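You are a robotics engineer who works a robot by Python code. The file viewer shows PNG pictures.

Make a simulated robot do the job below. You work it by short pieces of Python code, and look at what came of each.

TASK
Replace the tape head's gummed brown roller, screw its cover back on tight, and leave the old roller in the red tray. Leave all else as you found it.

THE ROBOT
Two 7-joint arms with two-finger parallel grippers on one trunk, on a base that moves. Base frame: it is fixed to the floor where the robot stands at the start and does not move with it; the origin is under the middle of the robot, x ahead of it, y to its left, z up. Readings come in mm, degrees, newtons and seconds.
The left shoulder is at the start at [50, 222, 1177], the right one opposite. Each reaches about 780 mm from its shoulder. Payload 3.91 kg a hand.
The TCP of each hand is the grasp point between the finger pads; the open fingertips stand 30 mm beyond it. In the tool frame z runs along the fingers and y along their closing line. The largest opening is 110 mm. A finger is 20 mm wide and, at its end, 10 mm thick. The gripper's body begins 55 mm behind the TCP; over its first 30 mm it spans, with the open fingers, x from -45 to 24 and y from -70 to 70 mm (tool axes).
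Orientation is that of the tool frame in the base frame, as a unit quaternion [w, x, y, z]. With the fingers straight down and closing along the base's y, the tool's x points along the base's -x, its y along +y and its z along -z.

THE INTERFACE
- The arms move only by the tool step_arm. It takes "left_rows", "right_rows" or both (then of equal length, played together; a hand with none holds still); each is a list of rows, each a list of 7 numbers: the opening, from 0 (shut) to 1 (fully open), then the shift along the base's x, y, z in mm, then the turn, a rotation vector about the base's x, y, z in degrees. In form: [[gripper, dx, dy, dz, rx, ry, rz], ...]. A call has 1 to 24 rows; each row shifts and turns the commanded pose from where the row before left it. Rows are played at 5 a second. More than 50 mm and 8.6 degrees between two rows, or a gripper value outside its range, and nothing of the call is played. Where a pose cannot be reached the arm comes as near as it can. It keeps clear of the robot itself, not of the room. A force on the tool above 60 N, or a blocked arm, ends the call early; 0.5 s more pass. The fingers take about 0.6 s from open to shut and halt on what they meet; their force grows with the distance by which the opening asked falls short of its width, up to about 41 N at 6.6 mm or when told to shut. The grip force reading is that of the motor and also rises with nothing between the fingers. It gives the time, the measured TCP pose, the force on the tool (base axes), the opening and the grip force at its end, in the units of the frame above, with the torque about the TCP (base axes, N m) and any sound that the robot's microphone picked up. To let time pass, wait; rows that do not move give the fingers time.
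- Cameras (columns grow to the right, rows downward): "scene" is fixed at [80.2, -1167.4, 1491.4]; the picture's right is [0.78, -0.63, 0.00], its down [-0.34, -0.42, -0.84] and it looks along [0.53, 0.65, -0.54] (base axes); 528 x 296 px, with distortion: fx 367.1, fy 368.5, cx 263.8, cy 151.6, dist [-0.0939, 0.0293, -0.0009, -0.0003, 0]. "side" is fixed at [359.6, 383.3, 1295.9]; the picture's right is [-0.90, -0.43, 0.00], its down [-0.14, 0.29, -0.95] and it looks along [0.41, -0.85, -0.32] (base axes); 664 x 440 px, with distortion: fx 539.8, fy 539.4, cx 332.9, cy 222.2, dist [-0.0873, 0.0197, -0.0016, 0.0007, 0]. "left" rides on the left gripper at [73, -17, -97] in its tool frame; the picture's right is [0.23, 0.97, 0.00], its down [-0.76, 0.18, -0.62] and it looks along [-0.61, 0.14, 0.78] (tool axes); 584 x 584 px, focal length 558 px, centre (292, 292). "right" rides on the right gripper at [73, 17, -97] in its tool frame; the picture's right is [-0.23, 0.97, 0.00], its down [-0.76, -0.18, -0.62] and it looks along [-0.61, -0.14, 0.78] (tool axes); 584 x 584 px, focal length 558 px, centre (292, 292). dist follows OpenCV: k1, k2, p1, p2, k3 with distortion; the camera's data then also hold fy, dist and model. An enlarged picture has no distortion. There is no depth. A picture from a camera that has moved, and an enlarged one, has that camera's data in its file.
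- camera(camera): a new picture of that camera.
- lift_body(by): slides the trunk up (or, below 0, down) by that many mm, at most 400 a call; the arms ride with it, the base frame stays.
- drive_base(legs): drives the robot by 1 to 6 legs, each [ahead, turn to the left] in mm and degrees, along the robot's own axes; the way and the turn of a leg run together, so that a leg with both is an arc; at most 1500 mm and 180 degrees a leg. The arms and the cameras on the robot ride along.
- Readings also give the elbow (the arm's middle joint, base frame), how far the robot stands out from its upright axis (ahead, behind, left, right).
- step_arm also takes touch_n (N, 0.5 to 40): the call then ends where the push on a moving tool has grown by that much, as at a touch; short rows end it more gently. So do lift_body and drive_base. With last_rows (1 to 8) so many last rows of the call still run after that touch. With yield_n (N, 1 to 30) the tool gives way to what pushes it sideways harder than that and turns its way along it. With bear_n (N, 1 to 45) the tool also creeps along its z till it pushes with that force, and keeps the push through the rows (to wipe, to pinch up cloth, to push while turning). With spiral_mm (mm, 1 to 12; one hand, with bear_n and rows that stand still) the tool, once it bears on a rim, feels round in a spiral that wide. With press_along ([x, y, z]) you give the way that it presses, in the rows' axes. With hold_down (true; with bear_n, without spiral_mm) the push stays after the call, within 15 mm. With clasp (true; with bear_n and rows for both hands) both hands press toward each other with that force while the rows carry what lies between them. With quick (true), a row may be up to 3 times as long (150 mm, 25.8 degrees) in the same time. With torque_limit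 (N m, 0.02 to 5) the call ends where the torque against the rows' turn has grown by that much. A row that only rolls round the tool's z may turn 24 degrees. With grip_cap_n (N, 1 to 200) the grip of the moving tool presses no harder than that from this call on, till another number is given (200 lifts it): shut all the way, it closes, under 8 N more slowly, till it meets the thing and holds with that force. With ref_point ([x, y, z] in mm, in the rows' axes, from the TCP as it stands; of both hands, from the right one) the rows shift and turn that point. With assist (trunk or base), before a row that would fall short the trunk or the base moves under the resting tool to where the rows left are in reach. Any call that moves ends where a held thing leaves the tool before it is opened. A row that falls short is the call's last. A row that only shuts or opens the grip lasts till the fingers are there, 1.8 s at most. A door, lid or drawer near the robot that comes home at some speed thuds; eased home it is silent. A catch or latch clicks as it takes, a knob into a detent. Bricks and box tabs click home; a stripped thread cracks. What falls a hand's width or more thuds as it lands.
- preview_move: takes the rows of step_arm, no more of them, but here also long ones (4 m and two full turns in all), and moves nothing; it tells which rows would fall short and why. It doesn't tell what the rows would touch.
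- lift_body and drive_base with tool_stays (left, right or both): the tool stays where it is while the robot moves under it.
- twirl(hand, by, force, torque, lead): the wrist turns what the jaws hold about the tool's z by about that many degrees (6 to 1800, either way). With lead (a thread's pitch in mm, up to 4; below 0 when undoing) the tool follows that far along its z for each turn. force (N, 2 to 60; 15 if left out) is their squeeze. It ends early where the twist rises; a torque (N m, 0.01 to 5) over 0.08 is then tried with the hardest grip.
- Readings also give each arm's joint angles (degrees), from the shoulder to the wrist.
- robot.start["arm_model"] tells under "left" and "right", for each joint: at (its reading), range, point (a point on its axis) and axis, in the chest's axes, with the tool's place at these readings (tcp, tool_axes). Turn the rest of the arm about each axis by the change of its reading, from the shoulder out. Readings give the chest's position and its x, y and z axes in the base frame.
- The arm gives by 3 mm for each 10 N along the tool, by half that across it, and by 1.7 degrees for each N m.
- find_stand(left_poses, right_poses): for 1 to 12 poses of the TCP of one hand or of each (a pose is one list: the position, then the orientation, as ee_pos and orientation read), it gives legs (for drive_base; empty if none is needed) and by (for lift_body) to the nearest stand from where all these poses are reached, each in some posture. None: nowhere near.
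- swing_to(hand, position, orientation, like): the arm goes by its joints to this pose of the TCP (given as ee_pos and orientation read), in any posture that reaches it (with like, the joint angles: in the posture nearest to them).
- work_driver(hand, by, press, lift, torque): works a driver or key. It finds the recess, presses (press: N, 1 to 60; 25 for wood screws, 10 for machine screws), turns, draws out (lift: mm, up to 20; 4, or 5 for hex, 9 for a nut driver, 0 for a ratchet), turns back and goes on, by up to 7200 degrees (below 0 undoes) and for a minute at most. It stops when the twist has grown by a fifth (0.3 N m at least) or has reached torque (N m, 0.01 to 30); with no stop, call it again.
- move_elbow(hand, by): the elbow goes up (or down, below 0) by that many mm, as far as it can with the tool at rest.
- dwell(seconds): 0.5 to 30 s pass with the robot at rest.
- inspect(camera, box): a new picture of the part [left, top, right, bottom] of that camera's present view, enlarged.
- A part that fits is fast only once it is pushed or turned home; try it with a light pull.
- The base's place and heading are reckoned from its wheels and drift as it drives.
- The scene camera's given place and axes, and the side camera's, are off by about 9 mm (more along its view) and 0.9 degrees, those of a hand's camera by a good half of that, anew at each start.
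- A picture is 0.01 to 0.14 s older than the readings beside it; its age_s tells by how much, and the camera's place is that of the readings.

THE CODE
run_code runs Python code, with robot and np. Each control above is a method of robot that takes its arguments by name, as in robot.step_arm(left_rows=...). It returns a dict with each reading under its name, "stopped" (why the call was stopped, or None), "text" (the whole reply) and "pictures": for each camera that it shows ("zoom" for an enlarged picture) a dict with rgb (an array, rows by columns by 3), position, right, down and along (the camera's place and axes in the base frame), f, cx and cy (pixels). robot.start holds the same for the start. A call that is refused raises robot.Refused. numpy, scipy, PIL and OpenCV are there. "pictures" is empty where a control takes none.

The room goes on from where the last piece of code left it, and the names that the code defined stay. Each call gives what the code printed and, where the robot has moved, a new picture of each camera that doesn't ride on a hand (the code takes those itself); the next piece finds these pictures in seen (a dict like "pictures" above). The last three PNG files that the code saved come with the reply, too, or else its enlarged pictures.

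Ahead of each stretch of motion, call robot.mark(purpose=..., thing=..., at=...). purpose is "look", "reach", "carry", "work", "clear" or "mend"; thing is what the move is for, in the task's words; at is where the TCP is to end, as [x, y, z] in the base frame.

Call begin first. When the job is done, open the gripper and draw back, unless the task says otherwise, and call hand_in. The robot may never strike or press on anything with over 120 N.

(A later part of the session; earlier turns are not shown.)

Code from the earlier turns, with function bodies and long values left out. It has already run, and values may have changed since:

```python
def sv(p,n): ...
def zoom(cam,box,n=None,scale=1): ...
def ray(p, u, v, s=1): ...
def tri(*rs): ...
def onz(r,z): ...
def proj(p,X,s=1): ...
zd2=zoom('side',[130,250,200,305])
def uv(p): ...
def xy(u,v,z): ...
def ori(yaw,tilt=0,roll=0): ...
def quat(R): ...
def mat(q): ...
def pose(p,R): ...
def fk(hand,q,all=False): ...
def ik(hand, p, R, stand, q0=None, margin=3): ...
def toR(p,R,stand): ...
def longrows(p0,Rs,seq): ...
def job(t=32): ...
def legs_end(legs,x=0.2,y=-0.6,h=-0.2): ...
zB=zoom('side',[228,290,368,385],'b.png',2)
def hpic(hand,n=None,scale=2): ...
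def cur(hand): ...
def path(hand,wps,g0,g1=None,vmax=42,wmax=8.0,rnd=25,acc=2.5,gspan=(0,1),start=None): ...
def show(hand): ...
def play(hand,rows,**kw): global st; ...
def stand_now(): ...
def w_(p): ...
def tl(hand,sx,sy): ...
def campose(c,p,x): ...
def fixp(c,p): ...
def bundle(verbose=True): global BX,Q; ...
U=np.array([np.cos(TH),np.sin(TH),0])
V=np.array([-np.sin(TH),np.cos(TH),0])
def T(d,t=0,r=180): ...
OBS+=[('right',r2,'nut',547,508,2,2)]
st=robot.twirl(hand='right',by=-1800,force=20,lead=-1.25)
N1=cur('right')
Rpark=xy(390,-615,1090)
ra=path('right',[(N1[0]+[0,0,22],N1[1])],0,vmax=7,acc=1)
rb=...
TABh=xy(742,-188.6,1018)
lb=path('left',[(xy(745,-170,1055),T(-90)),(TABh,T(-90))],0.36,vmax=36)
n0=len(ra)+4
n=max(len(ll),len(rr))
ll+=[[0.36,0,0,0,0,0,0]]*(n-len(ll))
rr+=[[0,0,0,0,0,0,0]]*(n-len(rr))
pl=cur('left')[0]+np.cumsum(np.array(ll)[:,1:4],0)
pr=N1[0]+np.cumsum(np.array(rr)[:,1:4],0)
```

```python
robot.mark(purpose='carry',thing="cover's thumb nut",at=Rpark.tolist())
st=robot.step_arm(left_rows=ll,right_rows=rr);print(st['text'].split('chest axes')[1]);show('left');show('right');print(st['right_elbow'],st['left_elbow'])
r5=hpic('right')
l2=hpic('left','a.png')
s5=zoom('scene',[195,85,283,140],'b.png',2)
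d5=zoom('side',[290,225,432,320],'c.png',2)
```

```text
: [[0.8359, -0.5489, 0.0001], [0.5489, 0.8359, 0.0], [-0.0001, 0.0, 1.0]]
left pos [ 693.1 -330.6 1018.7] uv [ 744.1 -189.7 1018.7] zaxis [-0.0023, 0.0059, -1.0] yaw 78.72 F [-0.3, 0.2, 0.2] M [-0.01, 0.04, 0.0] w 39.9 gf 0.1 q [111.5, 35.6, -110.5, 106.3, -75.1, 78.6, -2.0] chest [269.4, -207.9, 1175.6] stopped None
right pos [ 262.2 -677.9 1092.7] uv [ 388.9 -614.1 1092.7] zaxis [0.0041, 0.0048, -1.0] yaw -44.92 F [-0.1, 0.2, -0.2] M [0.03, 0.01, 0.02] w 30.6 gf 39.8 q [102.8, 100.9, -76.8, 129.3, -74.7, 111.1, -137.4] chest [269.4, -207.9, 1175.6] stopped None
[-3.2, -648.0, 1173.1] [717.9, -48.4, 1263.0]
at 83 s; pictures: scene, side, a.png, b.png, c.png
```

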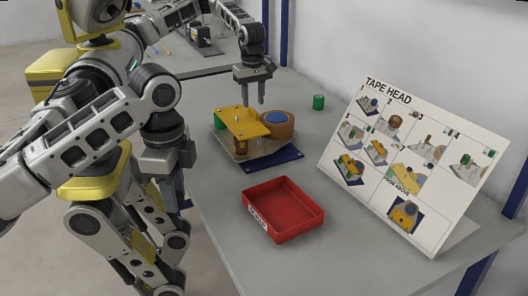

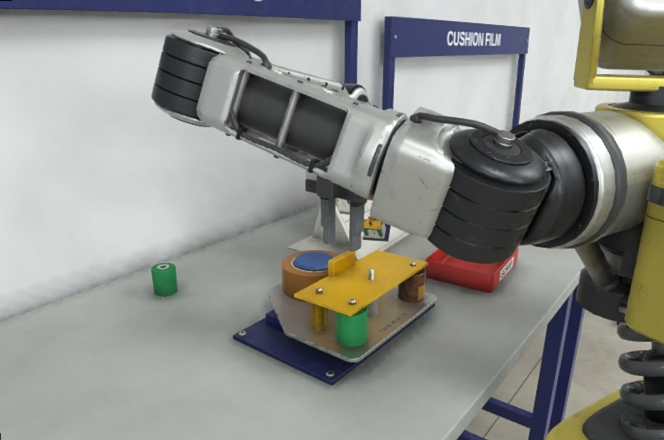

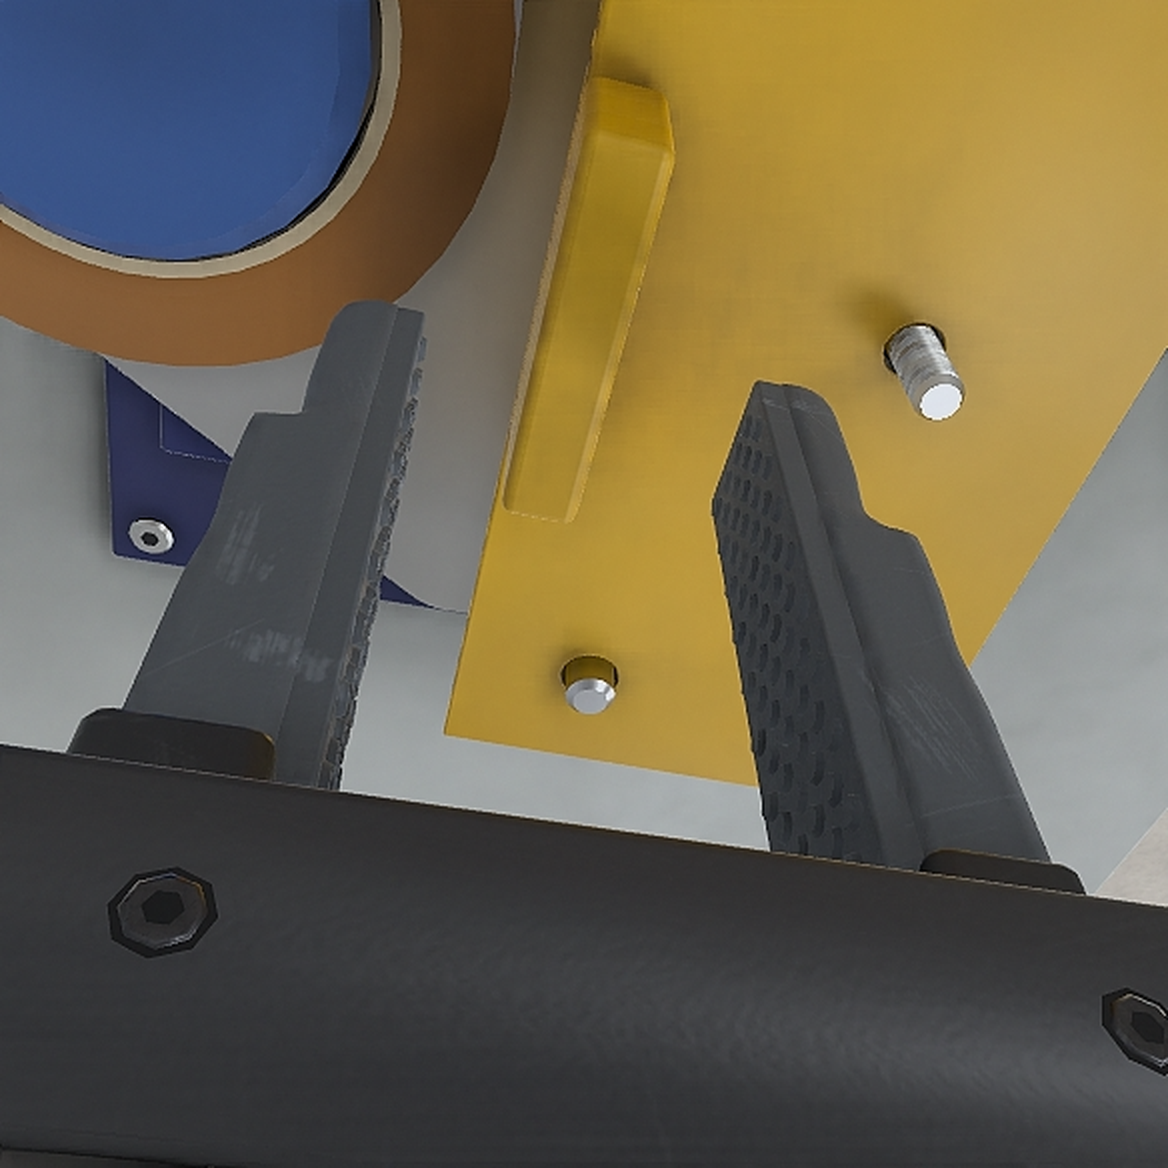

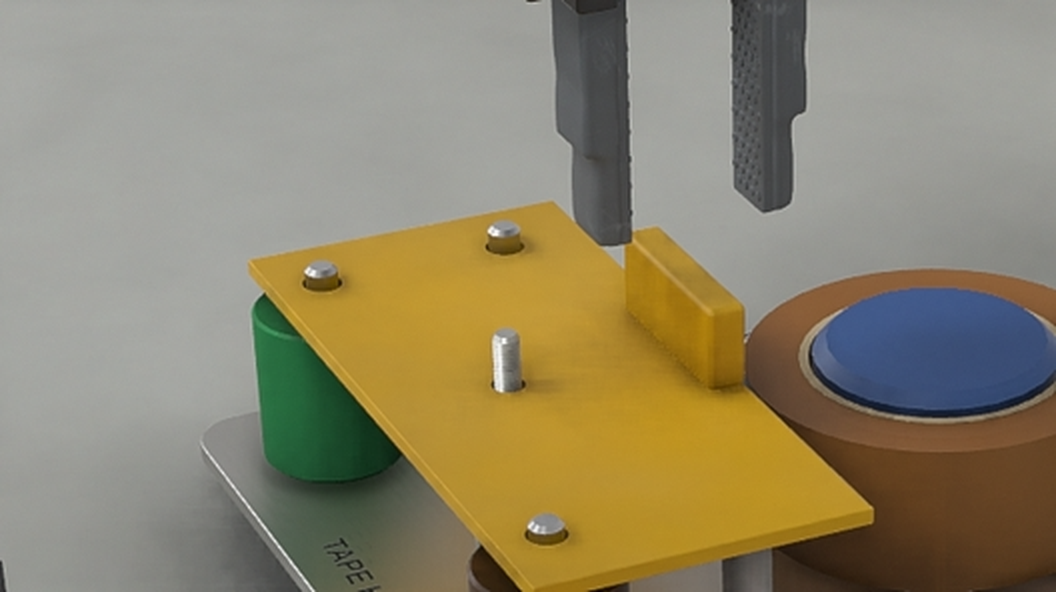

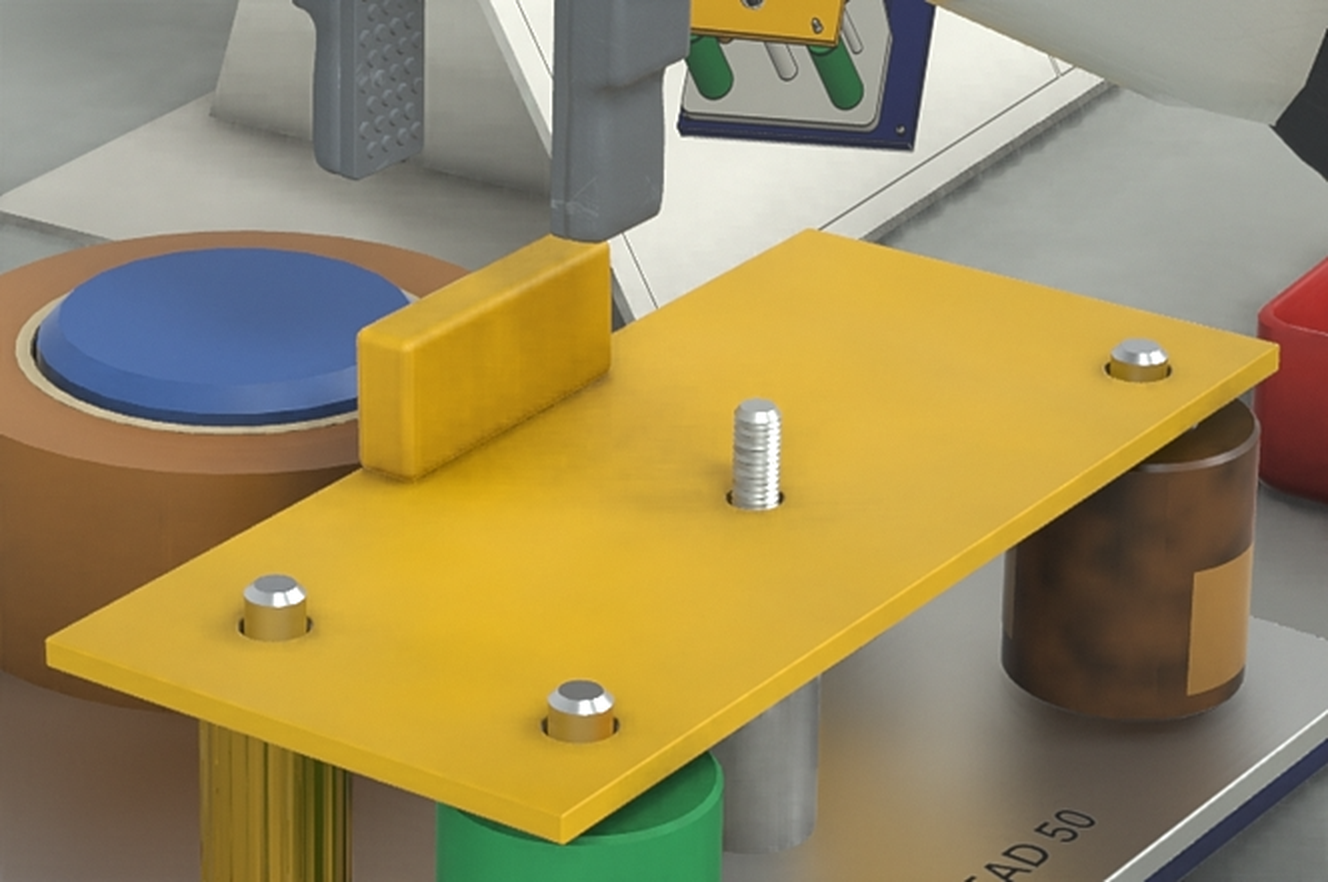

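```python
OBS+=[('left',l2,'stud',941,402,2,1.5),('left',l2,'pinK',590,700,2,1.5),('left',l2,'s3',149,539,2,1.5),('side',zB,'s3',160,393,2,1.5),
('scene',s5,'stud',506,332,2,1.5),('side',d5,'stud',757,403,2,1.5),
('scene',s5,'tK2',641,230,2,2.5),('scene',s5,'tF2',727,305,2,2.5),('side',d5,'tK2',386,333,2,2.5),('left',l2,'tK2',539,517,2,4),('left',l2,'tF2',628,143,2,4),
('left',l2,'cK2',445,734,2,2),('scene',s5,'cK2',554,202,2,1.5),('side',d5,'cK2',47,639,2,1.5)]
for sx,sy,u,v in [(1,-1,424,312),(1,1,755,380),(-1,1,711,503)]: OBS.append(('left',l2,tl('left',sx,sy),u,v,2,4))
for sx,sy,u,v in [(-1,-1,735,187),(1,-1,763,212),(1,1,632,241)]: OBS.append(('scene',s5,tl('left',sx,sy),u,v,2,2))
for sx,sy,u,v in [(-1,-1,356,181),(1,-1,424,150),(-1,1,551,229)]: OBS.append(('side',d5,tl('left',sx,sy),u,v,2,2))
# first: where do the fixed cameras (fitted to the right hand) see the left fingertip?
X,e=tri(ray(fixp('scene',s5),735,187,2),ray(fixp('side',d5),356,181,2));p,R=cur('left');print(R.T@(X-p),e)
X,e=tri(ray(fixp('scene',s5),763,212,2),ray(fixp('side',d5),424,150,2));print(R.T@(X-p),e)
bundle();sv(r5,'a.png')
```

```text
[-10.8 -20.   30.8] [0.014037077964432992, 0.014037077964394669]
[  8.2 -19.6  30.5] [0.05964461833602407, 0.05964461833577501]
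[[ -0.01   2.74  -7.63  -0.27  -0.56  -0.13]
 [ -2.62  -2.13 -12.87   0.    -0.11  -0.1 ]
 [  0.63   1.2    2.98  -0.1    0.11   0.62]
 [  4.02  -4.66  -1.8   -0.16   0.25  -0.16]] [-4.41  5.83  0.27  9.65 29.94  1.12]
BL [ 619.2 -568.1  889.1] uv [ 717.8 -437.   889.1] +- [1.3 2.1 1.4]
BR [ 597.5 -739.4  888.8] uv [ 729.8 -609.2  888.8] +- [1.6 2.  1.4]
FL [ 486.6 -551.8  888.5] uv [ 584.5 -446.8  888.5] +- [1.2 2.  1.3]
FR [ 464.6 -724.2  888.6] uv [ 596.4 -620.2  888.6] +- [1.5 2.  1.4]
cK2 [ 719.6 -222.   944. ] uv [749. -78. 944.] +- [0.4 0.5 0.6]
c_B [ 574.5 -418.6  945.7] uv [ 644.9 -299.1  945.7] +- [0.4 0.4 0.5]
c_G [ 619.  -201.5  945.7] uv [646.3 -77.4 945.7] +- [0.4 0.6 0.5]
c_K [ 719.8 -222.6  945.8] uv [749.3 -78.5 945.8] +- [0.4 0.5 0.5]
c_far [ 674.4 -438.9  945.7] uv [ 746.8 -299.5  945.7] +- [0.4 0.5 0.5]
lab1 [ 477.2 -591.7  879.9] uv [ 583.  -487.7  879.9] +- [0.9 1.1 0.8]
lab2 [ 465.5 -681.8  880.6] uv [ 589.1 -578.4  880.6] +- [1.1 1.3 0.9]
new [1039.2 -283.6  902.1] uv [1074.5  -76.3  902.1] +- [1.3 1.2 1. ]
newb [1039.2 -283.6  850. ] uv [1074.5  -76.3  850. ] +- [1.3 1.2 1.5]
nut [ 636.1 -317.8  964.3] uv [ 685.7 -188.2  964.3] +- [0.2 0.3 0.6]
pinB [ 594.2 -396.8  951.9] uv [ 660.  -273.9  951.9] +- [0.3 0.4 0.5]
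pinG [ 628.8 -229.   952. ] uv [ 661.3 -102.5  952. ] +- [0.4 0.5 0.5]
pinK [ 688.1 -240.9  952.1] uv [ 721.8 -102.7  952.1] +- [0.3 0.4 0.5]
s1 [ 580.7 -448.4  860.4] uv [ 656.8 -327.1  860.4] +- [0.7 0.6 1. ]
s2 [ 754.4 -483.8  860.2] uv [ 834.  -328.1  860.2] +- [1.  0.8 1.1]
s3 [ 810.4 -210.7  860.6] uv [835.9 -49.3 860.6] +- [0.7 0.7 0.8]
stud [ 636.4 -317.5  963.8] uv [ 686.  -187.9  963.8] +- [0.2 0.3 0.6]
tF2 [ 686.8 -357.4  971.9] uv [ 743.1 -217.2  971.9] +- [0.5 0.6 1.1]
tK2 [ 697.7 -300.5  971.5] uv [ 742.8 -159.3  971.5] +- [0.4 0.5 0.6]
tabF [ 685.5 -357.9  971.9] uv [ 742.  -217.9  971.9] +- [0.7 1.1 0.8]
tabK [ 697.3 -301.   972.3] uv [ 742.5 -159.8  972.3] +- [0.7 1.1 0.9]
rms 0.9575380248227241
   right (1, -55.05) [-4.6 -5.9]
   right (1, 55.05) [-7.6 -2.5]
   right (-1, 55.05) [ -8.6 -12.2]
   scene (1, 55.05) [-3.6 -1.2]
   scene (-1, 55.05) [-4.5  2.7]
   left (1, -55.1) [0.6 7.3]
   left (-1, 55.1) [-1.1  7.7]
   right (1, 24.2) [8.5 3.4]
   left (1, -19.95) [ -5.7 -12.6]
   left (1, 19.95) [  0.6 -11.4]
   left (-1, 19.95) [-0.1 -8.7]
   scene (1, -19.95) [4.3 0.5]
   scene (1, 19.95) [3.9 0.7]
   side (-1, -19.95) [ 0.8 -4.6]
   side (1, -19.95) [-0.5 -3.9]
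at 83 s; pictures: a.png
```

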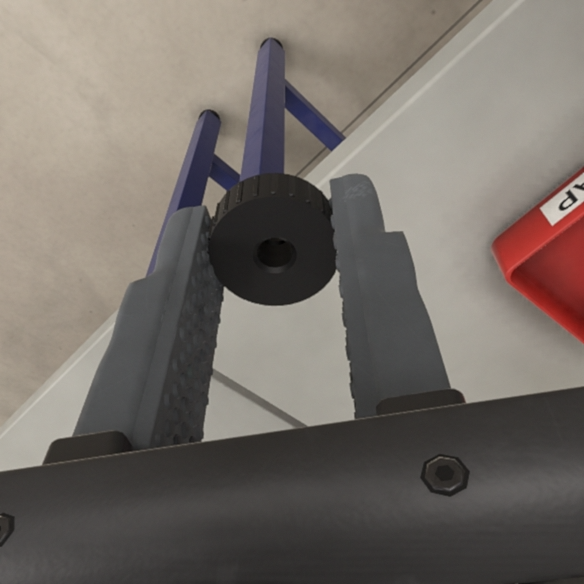

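```python
p,R=cur('left');TAB=np.array([p[0],p[1],980.5])
robot.mark(purpose='reach',thing="tape head's cover",at=TAB.tolist())
rows=path('left',[(TAB,R)],0.36,0.22,vmax=12,acc=2)+[[0,0,0,0,0,0,0]]*3
play('left',rows);print(st.get('left_mean force'))
l3=hpic('left','a.png')
s6=zoom('scene',[195,92,283,142],'b.png',2)
d6=zoom('side',[290,225,432,320],'c.png',2)
```

```text
["left joints allow a turn about the tool's z of: [170.0, -180.0]"]
left pos [ 691.7 -328.9  979.8] uv [ 742.4 -188.3  979.8] zaxis [0.0018, 0.0041, -1.0] yaw 78.8 F [0.4, -0.7, 1.7] M [0.05, 0.05, 0.0] w 11.3 gf 41.1 q [107.4, 35.4, -112.6, 107.1, -79.8, 74.6, -0.4] chest [269.5, -207.9, 1175.7] stopped None
[-0.43, 0.34, 0.66]
at 86 s; pictures: scene, side, a.png, b.png, c.png
```

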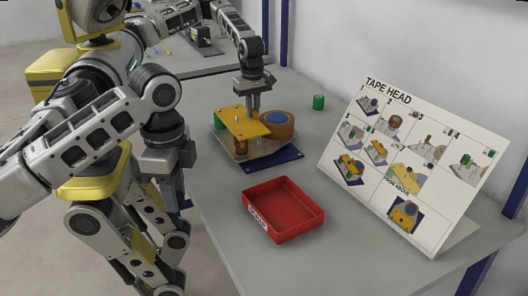

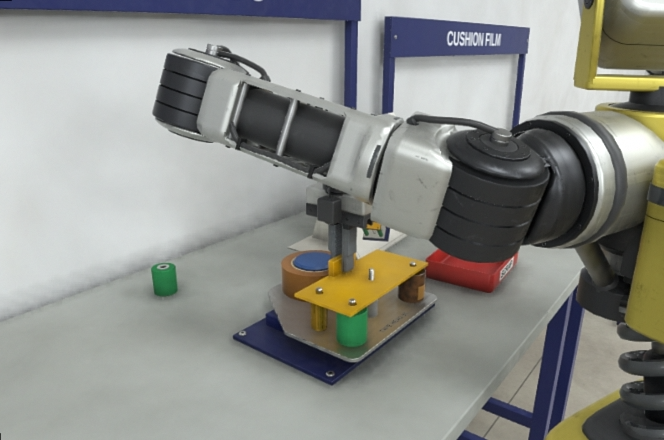

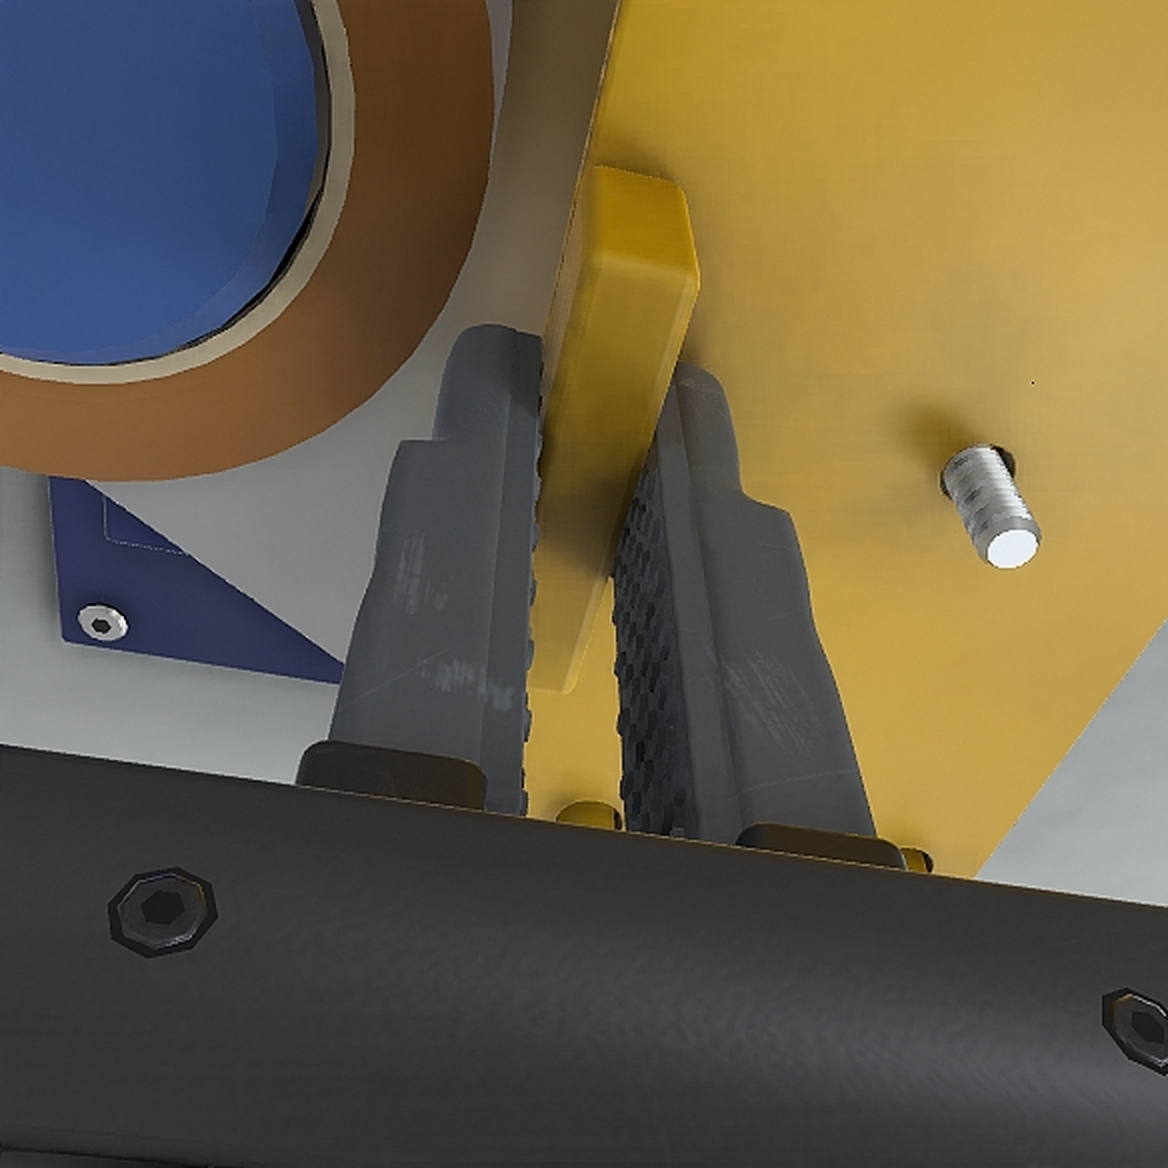

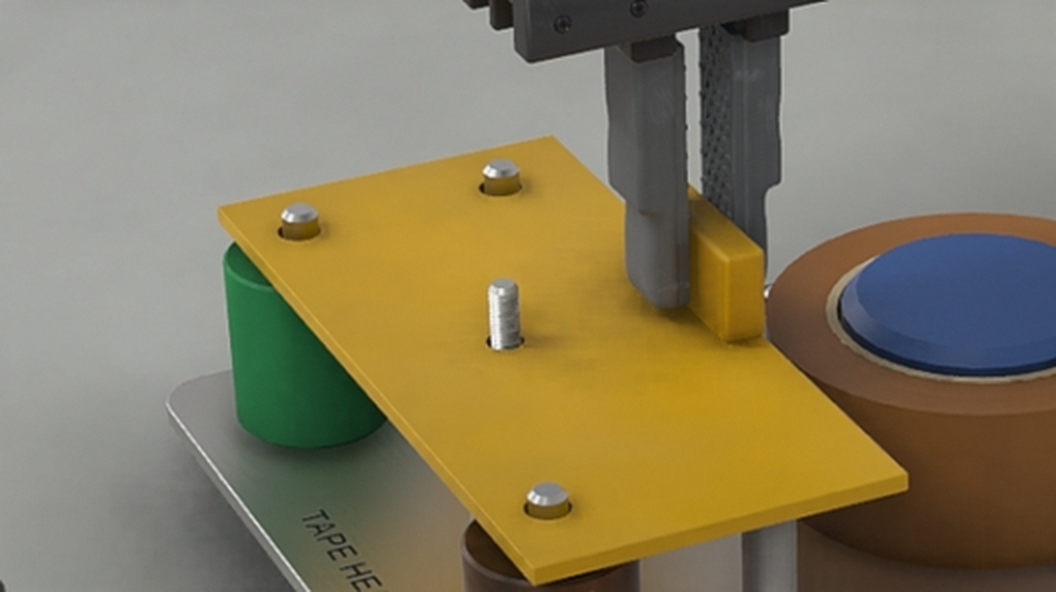

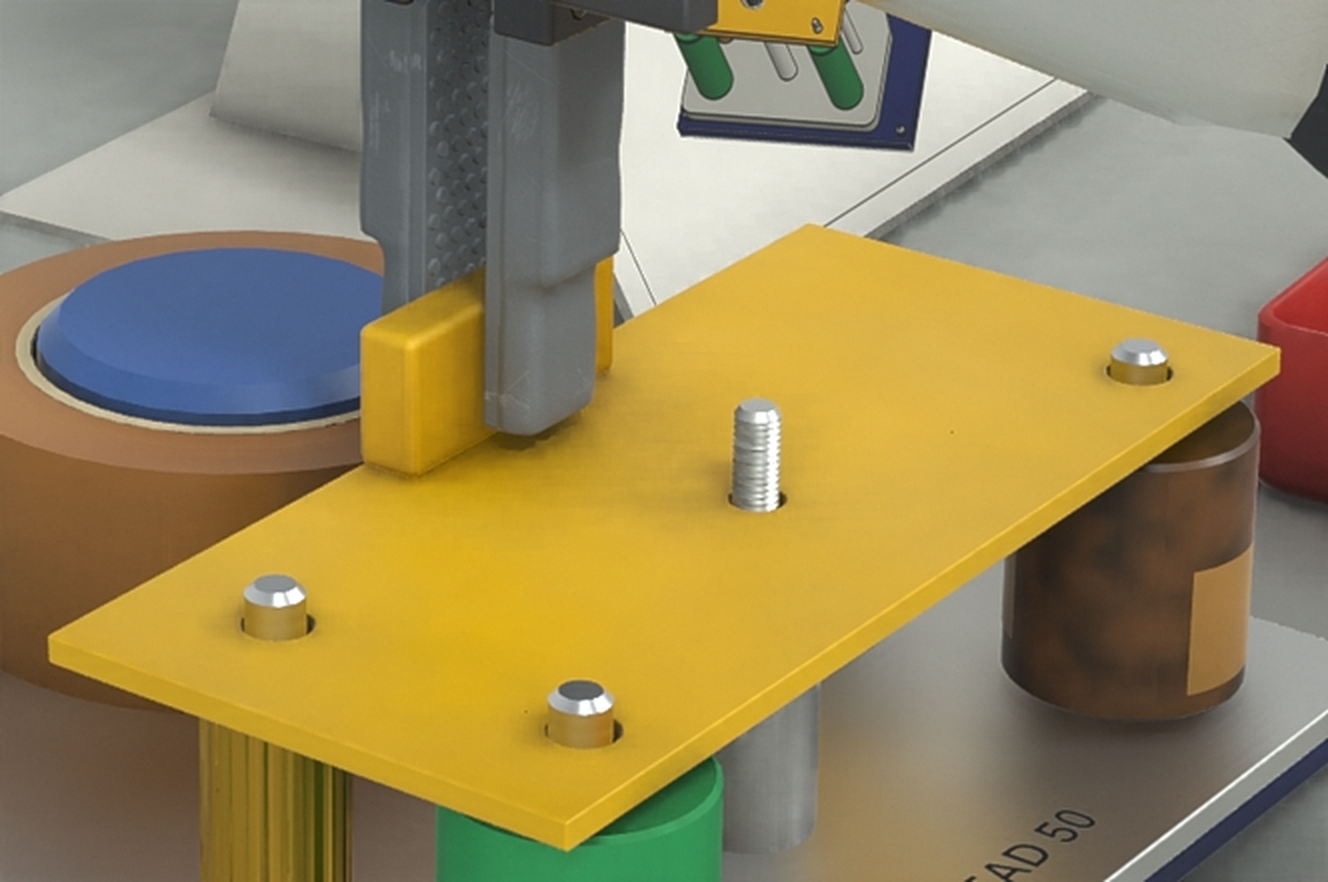

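```python
C0=cur('left');qC0=list(st['left_joint angles'])
LAY=xy(860,112,888)
robot.mark(purpose='carry',thing="tape head's cover",at=LAY.tolist())
play('left',path('left',[(C0[0]+[0,0,34]+0.5*U,C0[1])],0,vmax=7,acc=2))
C1=cur('left')
l4=hpic('left','a.png')
s7=zoom('scene',[195,85,283,140],'b.png',2)
d7=zoom('side',[290,225,432,320],'c.png',2)
```

```text
["left joints allow a turn about the tool's z of: [170.0, -190.0]"]
left pos [ 690.9 -330.1 1013.4] uv [ 741.9 -189.6 1013.4] zaxis [0.0072, 0.0007, -1.0] yaw 78.8 F [0.8, 0.7, -4.0] M [-0.03, -0.1, 0.02] w 11.3 gf 41.1 q [110.9, 35.7, -111.0, 107.0, -76.4, 77.6, -1.2] chest [269.9, -208.9, 1178.7] stopped None
at 88 s; pictures: scene, side, a.png, b.png, c.png
```

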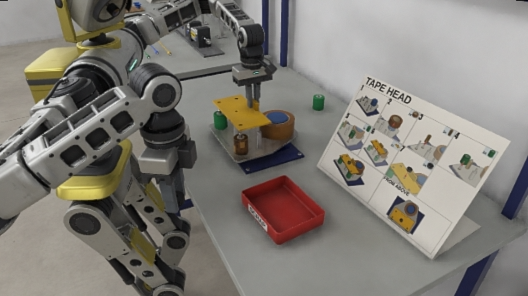

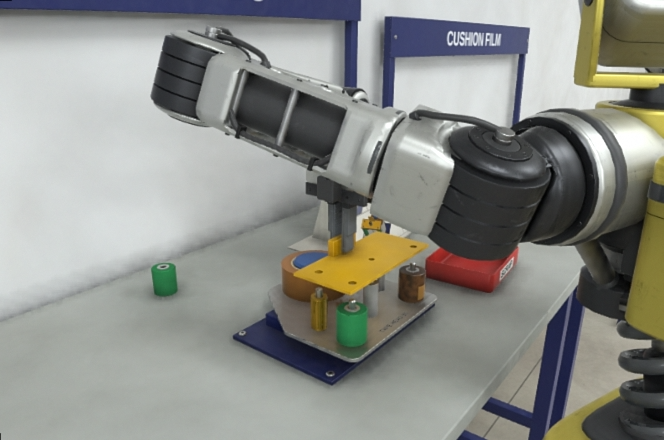

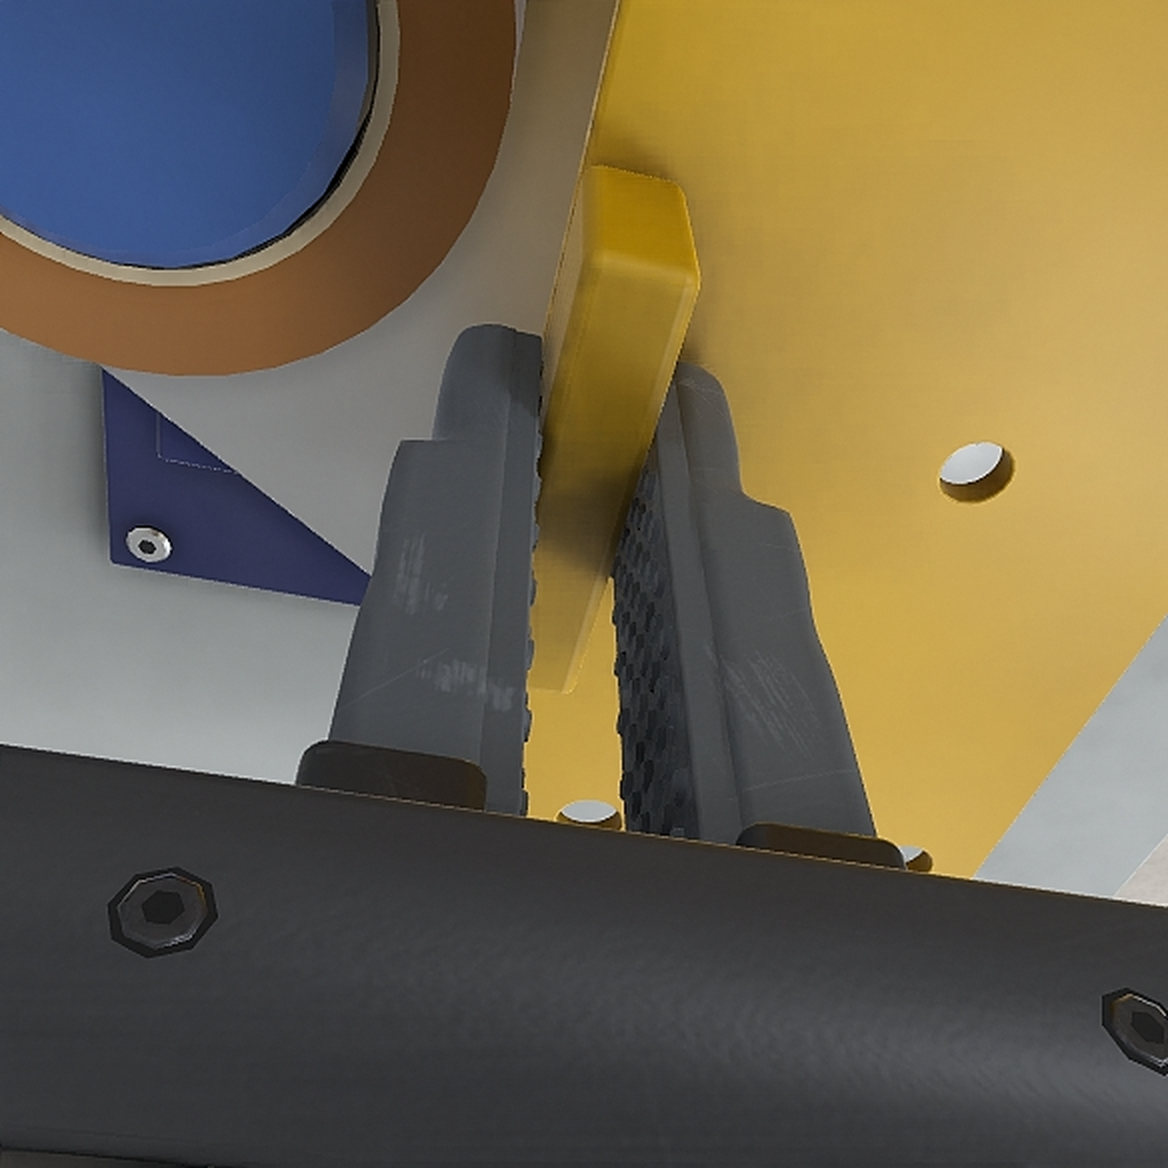

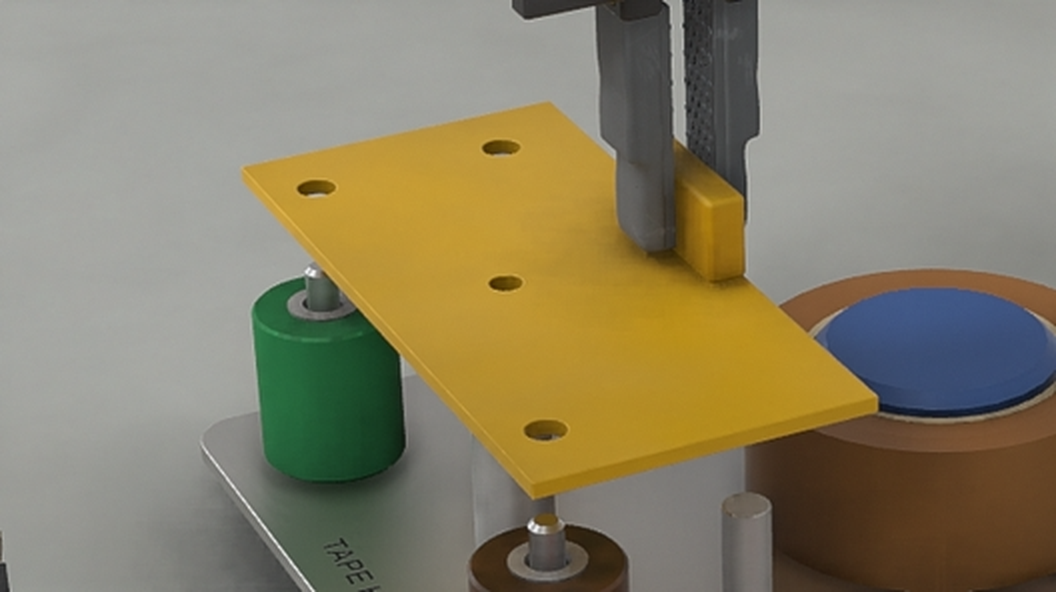

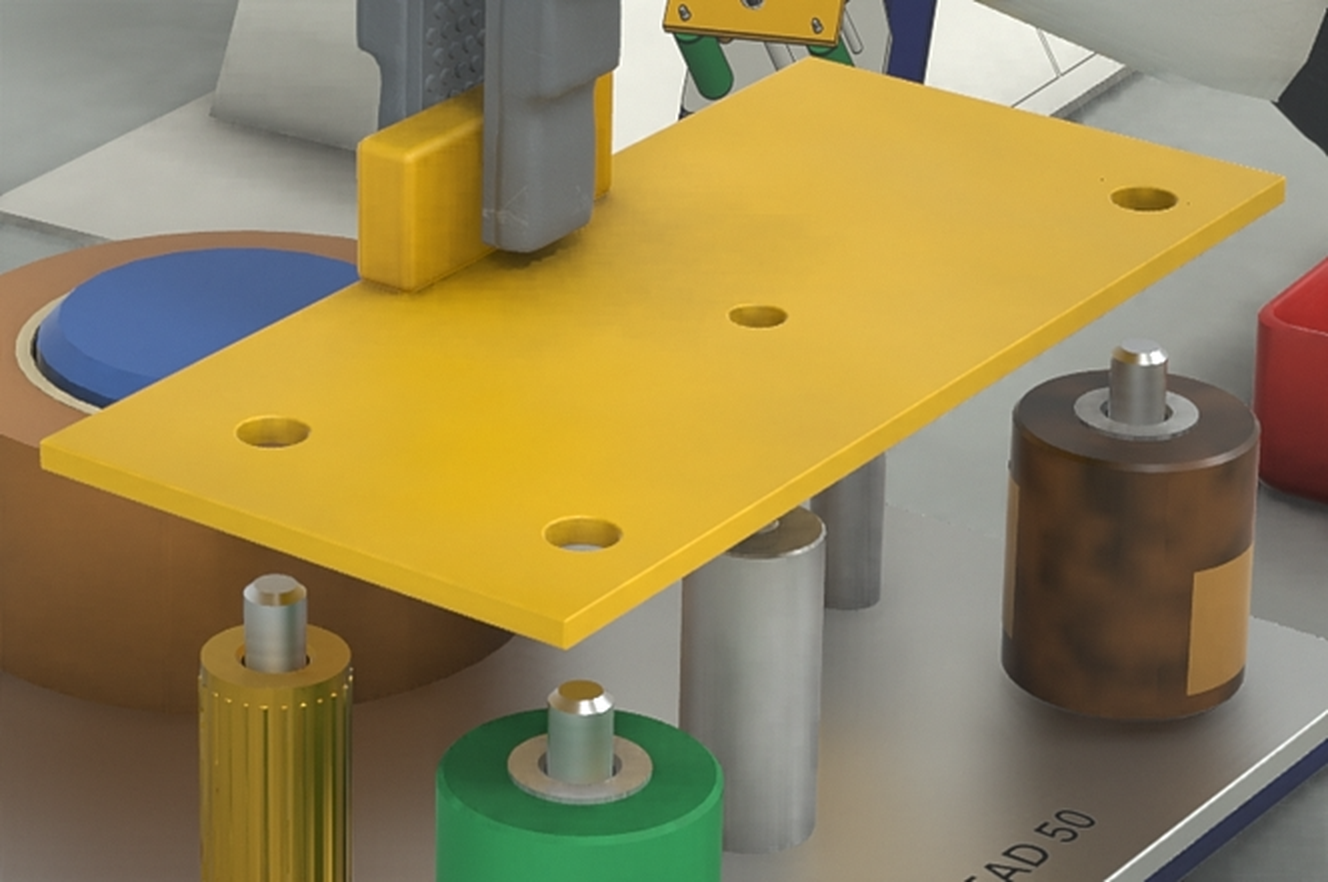

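```python
Rc=T(-90)
rows=path('left',[(xy(748,-175,1028),Rc),(xy(850,95,1015),Rc),(xy(860,112,950),Rc),(xy(860,112,897),Rc)],0,vmax=36,rnd=18,acc=3)
pv=robot.preview_move(left_rows=rows)['text'];print(len(rows),pv)
if 'every row' in pv:
    play('left',rows)
    play('left',[[0,0,0,-2,0,0,0]]*8,touch_n=3.5)
    d8=zoom('side',[40,300,260,440],'a.png',1)
    s8=zoom('scene',[175,55,275,115],'b.png',2)
```

```text
15 every row is in reach
["left joints allow a turn about the tool's z of: [110.0, -220.0]"]
left pos [866.6 -56.6 896. ] uv [861.1 112.8 896. ] zaxis [-0.0041, 0.0018, -1.0] yaw 78.72 F [-0.1, 0.2, -3.0] M [-0.01, -0.12, 0.05] w 11.3 gf 41.6 q [103.6, 73.3, -124.4, 89.6, -85.7, 69.1, -53.6] chest [269.9, -208.6, 1177.0] stopped None
["left joints allow a turn about the tool's z of: [110.0, -220.0]", "stopped in row 6 (left hand): the force on the tool changed by as much as was asked; the commanded pose now lies on the row's line, as far along as the tool got"]
left pos [868.6 -55.4 888.8] uv [862.8 114.4 888.8] zaxis [-0.0035, 0.0075, -1.0] yaw 78.72 F [-0.6, -0.2, -1.7] M [0.16, -0.18, 0.04] w 11.3 gf 41.0 q [102.4, 72.8, -124.4, 89.1, -85.9, 68.0, -53.5] chest [269.6, -208.8, 1177.0] stopped stopped in row 6 (left hand): the force on the tool changed by as much as was asked; the commanded pose now lies on the row's line, as far along as the tool got
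at 93 s; pictures: scene, side, a.png, b.png
```

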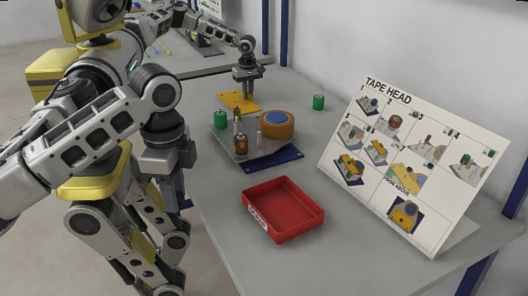

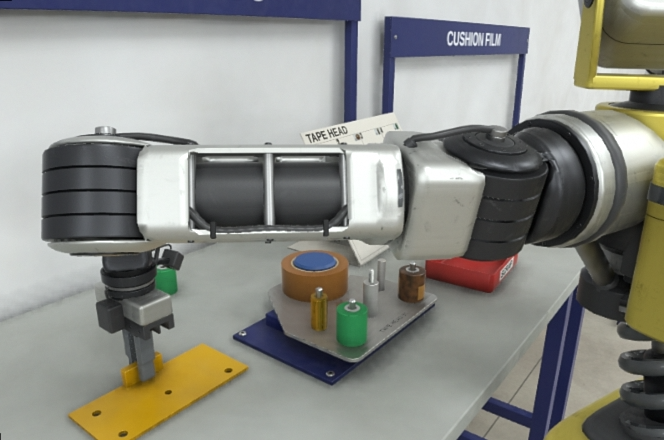

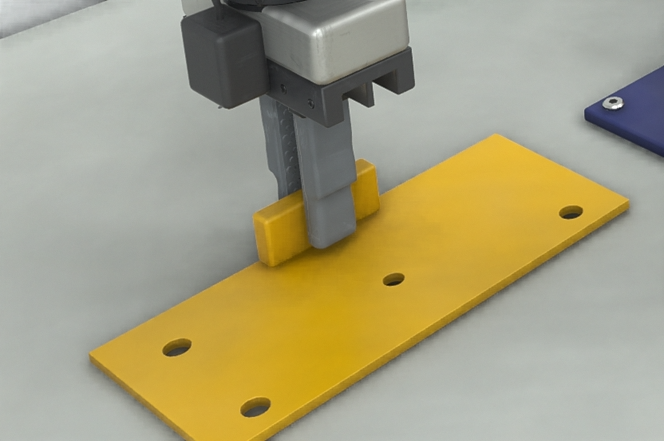

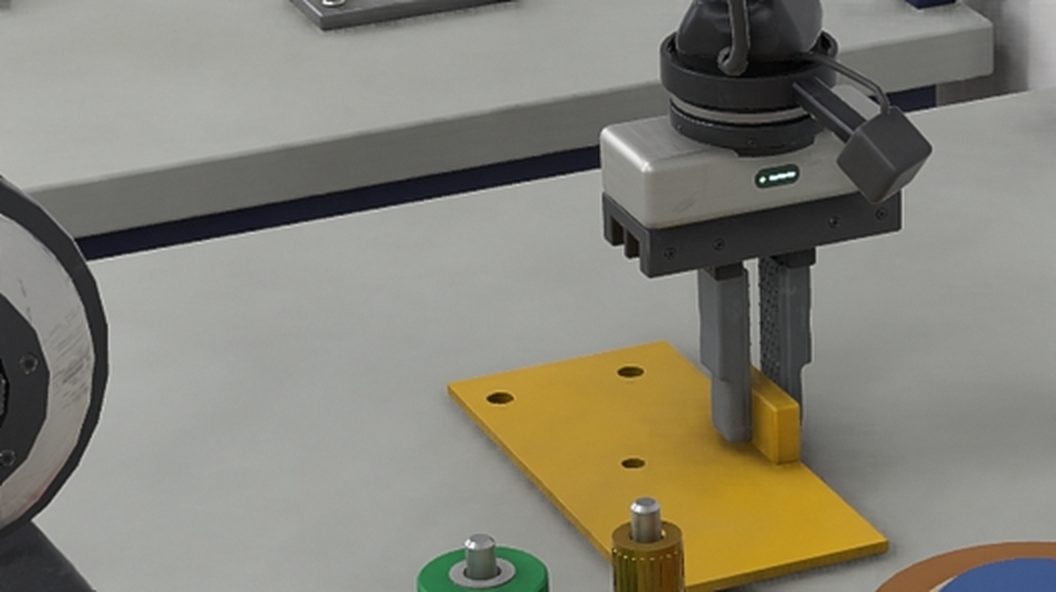

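```python
CL=cur('left');l5=hpic('left')
def onaxis(r,xy_):
    o,d=r;t=((np.array(xy_[:2])-o[:2])@d[:2])/(d[:2]@d[:2]);return o+t*d
c=fixp('side',d7)
a=onaxis(ray(c,1013,418,2),Q['pinB']);b=onaxis(ray(c,1260,418,2),Q['pinB']);print('old top',(a+b)/2,np.linalg.norm(a-b))
print('flange',onaxis(ray(c,1136,411,2),Q['pinB']))
a=onaxis(ray(c,1002,660,2),Q['pinB']);b=onaxis(ray(c,1246,670,2),Q['pinB']);print('old bot',(a+b)/2,np.linalg.norm(a-b))
a=onaxis(ray(c,1110,370,2),Q['pinB']);b=onaxis(ray(c,1167,370,2),Q['pinB']);print('pin',(a+b)/2,np.linalg.norm(a-b))
c=fixp('side',zd2)
a=onaxis(ray(c,222,152),Q['new']);b=onaxis(ray(c,418,127),Q['new']);print('new top',(a+b)/2,np.linalg.norm(a-b))
a=onaxis(ray(c,296,137),Q['new']);b=onaxis(ray(c,344,132),Q['new']);print('bore',np.linalg.norm(a-b))
a=onaxis(ray(c,290,135),Q['new']);b=onaxis(ray(c,349,128),Q['new']);print('chamfer',np.linalg.norm(a-b))
tc=(Q['FL']+Q['FR']+Q['BL']+Q['BR'])/4;print('tray',uv(tc))
TILT=30;Rp=T(-25,TILT)
PB=np.array([Q['pinB'][0],Q['pinB'][1],929.])+0.7*U-0.5*V
seq=[(CL[0]+[0,0,50],CL[1]),(xy(800,10,1025),T(-72,8)),(PB+[0,0,95],Rp),(PB,Rp),(PB+[0,0,80],Rp),(xy(657,-515,1000),T(-62,TILT)),(xy(657,-515,895),T(-62,TILT)),(xy(680,-450,1030),T(-55,TILT)),(xy(1020,-90,1020),T(-10,TILT)),(xy(1074.5,-76.3,892),T(-10,TILT)),(xy(1020,-90,1030),T(-10,TILT)),(PB+[0,0,95],Rp)]
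print(robot.preview_move(left_rows=longrows(*CL,seq))['text'])
d9=zoom('side',[345,245,445,315],'a.png',2)
s9=zoom('scene',[200,112,288,162],'b.png',2)
```

```text
old top [ 594.1 -396.3  938.2] 44.13405013384811
flange [ 594.3 -396.8  939.3]
old bot [ 594.  -396.3  888.8] 44.37871755889042
pin [ 594.2 -396.8  947.4] 10.156043968645433
new top [1038.9 -283.2  900.5] 44.39518753090053
bore 10.848713740423301
chamfer 13.34883725053039
tray [ 657.1 -528.3  888.8]
every row is in reach
at 93 s; pictures: scene, side, a.png, b.png
```

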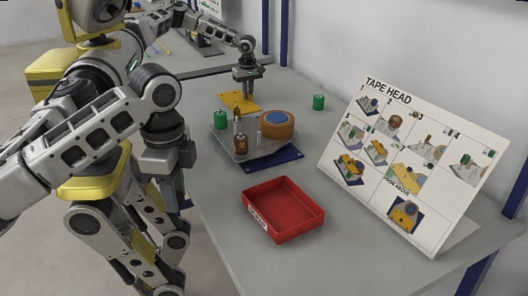

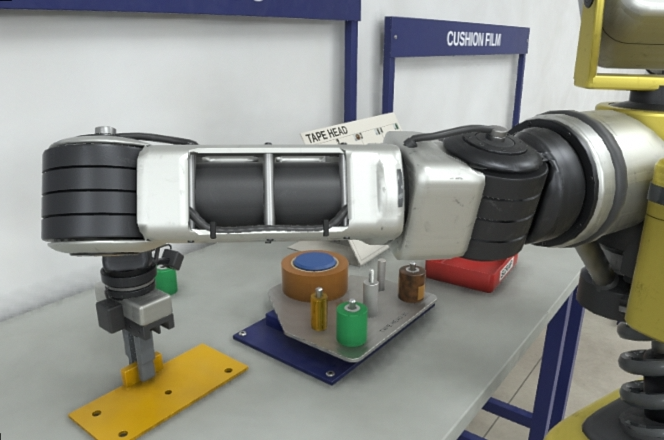

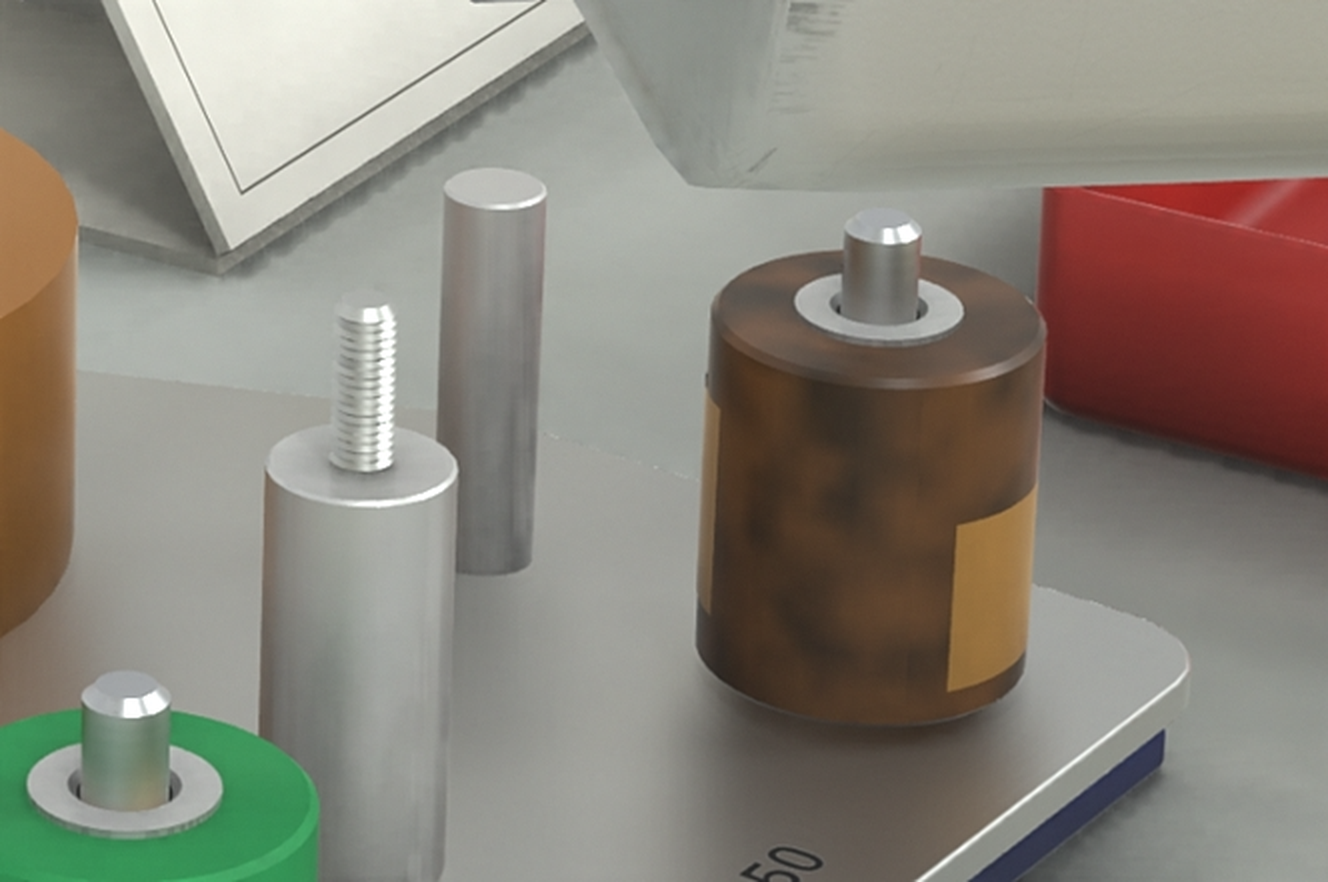

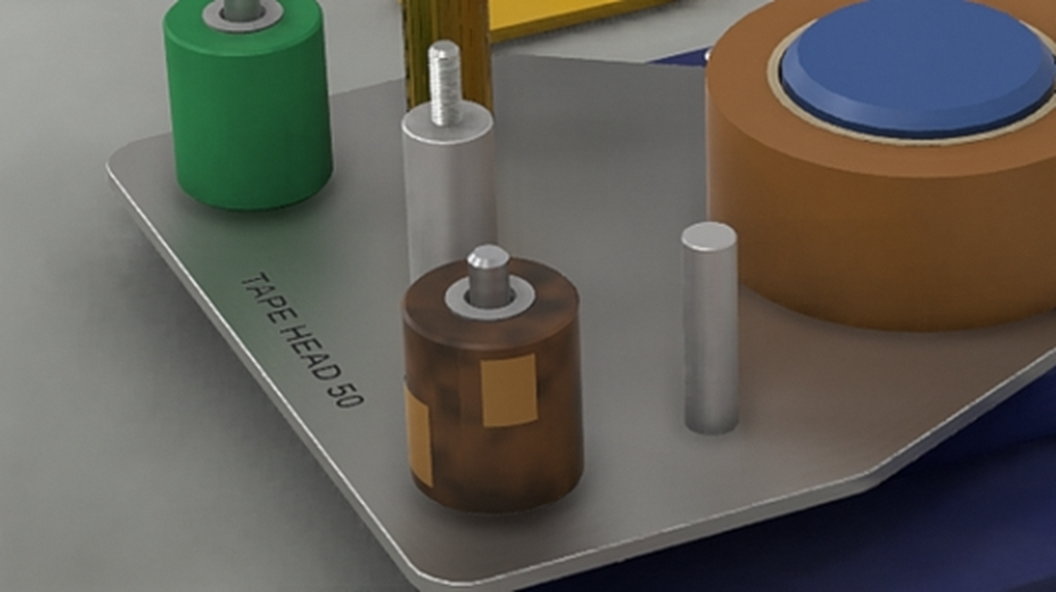

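```python
print(uv(tri(ray(fixp('side',d9),496,188,2),ray(fixp('scene',s9),709,236,2))[0]))
robot.mark(purpose='clear',thing="tape head's cover",at=(CL[0]+[0,0,45]).tolist())
play('left',[[0.2,0,0,-0.5,0,0,0],[0.33,0,0,0,0,0,0]])
CL2=cur('left');l6=hpic('left')
robot.mark(purpose='reach',thing="gummed brown roller",at=PB.tolist())
rows=path('left',[(CL[0]+[0,0,60],CL[1]),(xy(810,10,1020),T(-74,7)),(xy(665,-262,1022),T(-28,TILT-1.5)),(PB+[0,0,60],Rp),(PB,Rp)],0.36,0.62,gspan=(0.2,0.6),vmax=42,rnd=16,acc=3)
pv=robot.preview_move(left_rows=rows)['text'];print(len(rows),pv)
print(np.array([uv(a) for a in cur('left')[0]+np.cumsum(np.array(rows)[:,1:4],0)]))
if 'every row' in pv:
    play('left',rows)
    l7=hpic('left','a.png')
    s10=zoom('scene',[200,112,288,162],'b.png',2)
    d10=zoom('side',[355,245,465,318],'c.png',2)
```

```text
[ 720.4 -274.2  940.8]
["left joints allow a turn about the tool's z of: [110.0, -220.0]"]
left pos [866.6 -56.7 888.7] uv [861.1 112.7 888.7] zaxis [-0.0054, 0.0034, -1.0] yaw 78.8 F [0.3, 0.1, -0.4] M [0.01, 0.0, 0.0] w 36.4 gf 0.1 q [102.1, 72.7, -124.3, 89.0, -85.6, 67.8, -53.6] chest [269.6, -208.8, 1177.0] stopped None
18 every row is in reach
[[ 861.3  112.9  894.4]
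 [ 861.7  113.3  911.5]
 [ 861.4  111.9  938.4]
 [ 851.1   91.1  964.5]
 [ 834.9   59.2  986.4]
 [ 818.6   27.1 1008. ]
 [ 800.9   -7.1 1019.7]
 [ 781.2  -44.1 1020.4]
 [ 761.4  -81.2 1020.7]
 [ 741.6 -118.3 1020.9]
 [ 721.8 -155.4 1021.2]
 [ 702.2 -192.3 1021.5]
 [ 682.4 -229.3 1021.7]
 [ 665.9 -261.5 1013.4]
 [ 661.1 -273.4  979.9]
 [ 660.7 -274.3  951.8]
 [ 660.7 -274.4  934.7]
 [ 660.7 -274.4  929. ]]
["left joints allow a turn about the tool's z of: [200.0, -100.0]"]
left pos [ 594.9 -396.9  928.7] uv [ 660.7 -273.8  928.7] zaxis [0.4038, -0.2946, -0.8661] yaw 143.82 F [-0.4, 0.3, 0.5] M [0.0, 0.0, -0.02] w 68.2 gf 0.1 q [100.2, 14.1, -117.3, 123.0, -125.3, 74.4, 115.7] chest [270.7, -209.0, 1178.4] stopped None
at 98 s; pictures: scene, side, a.png, b.png, c.png
```

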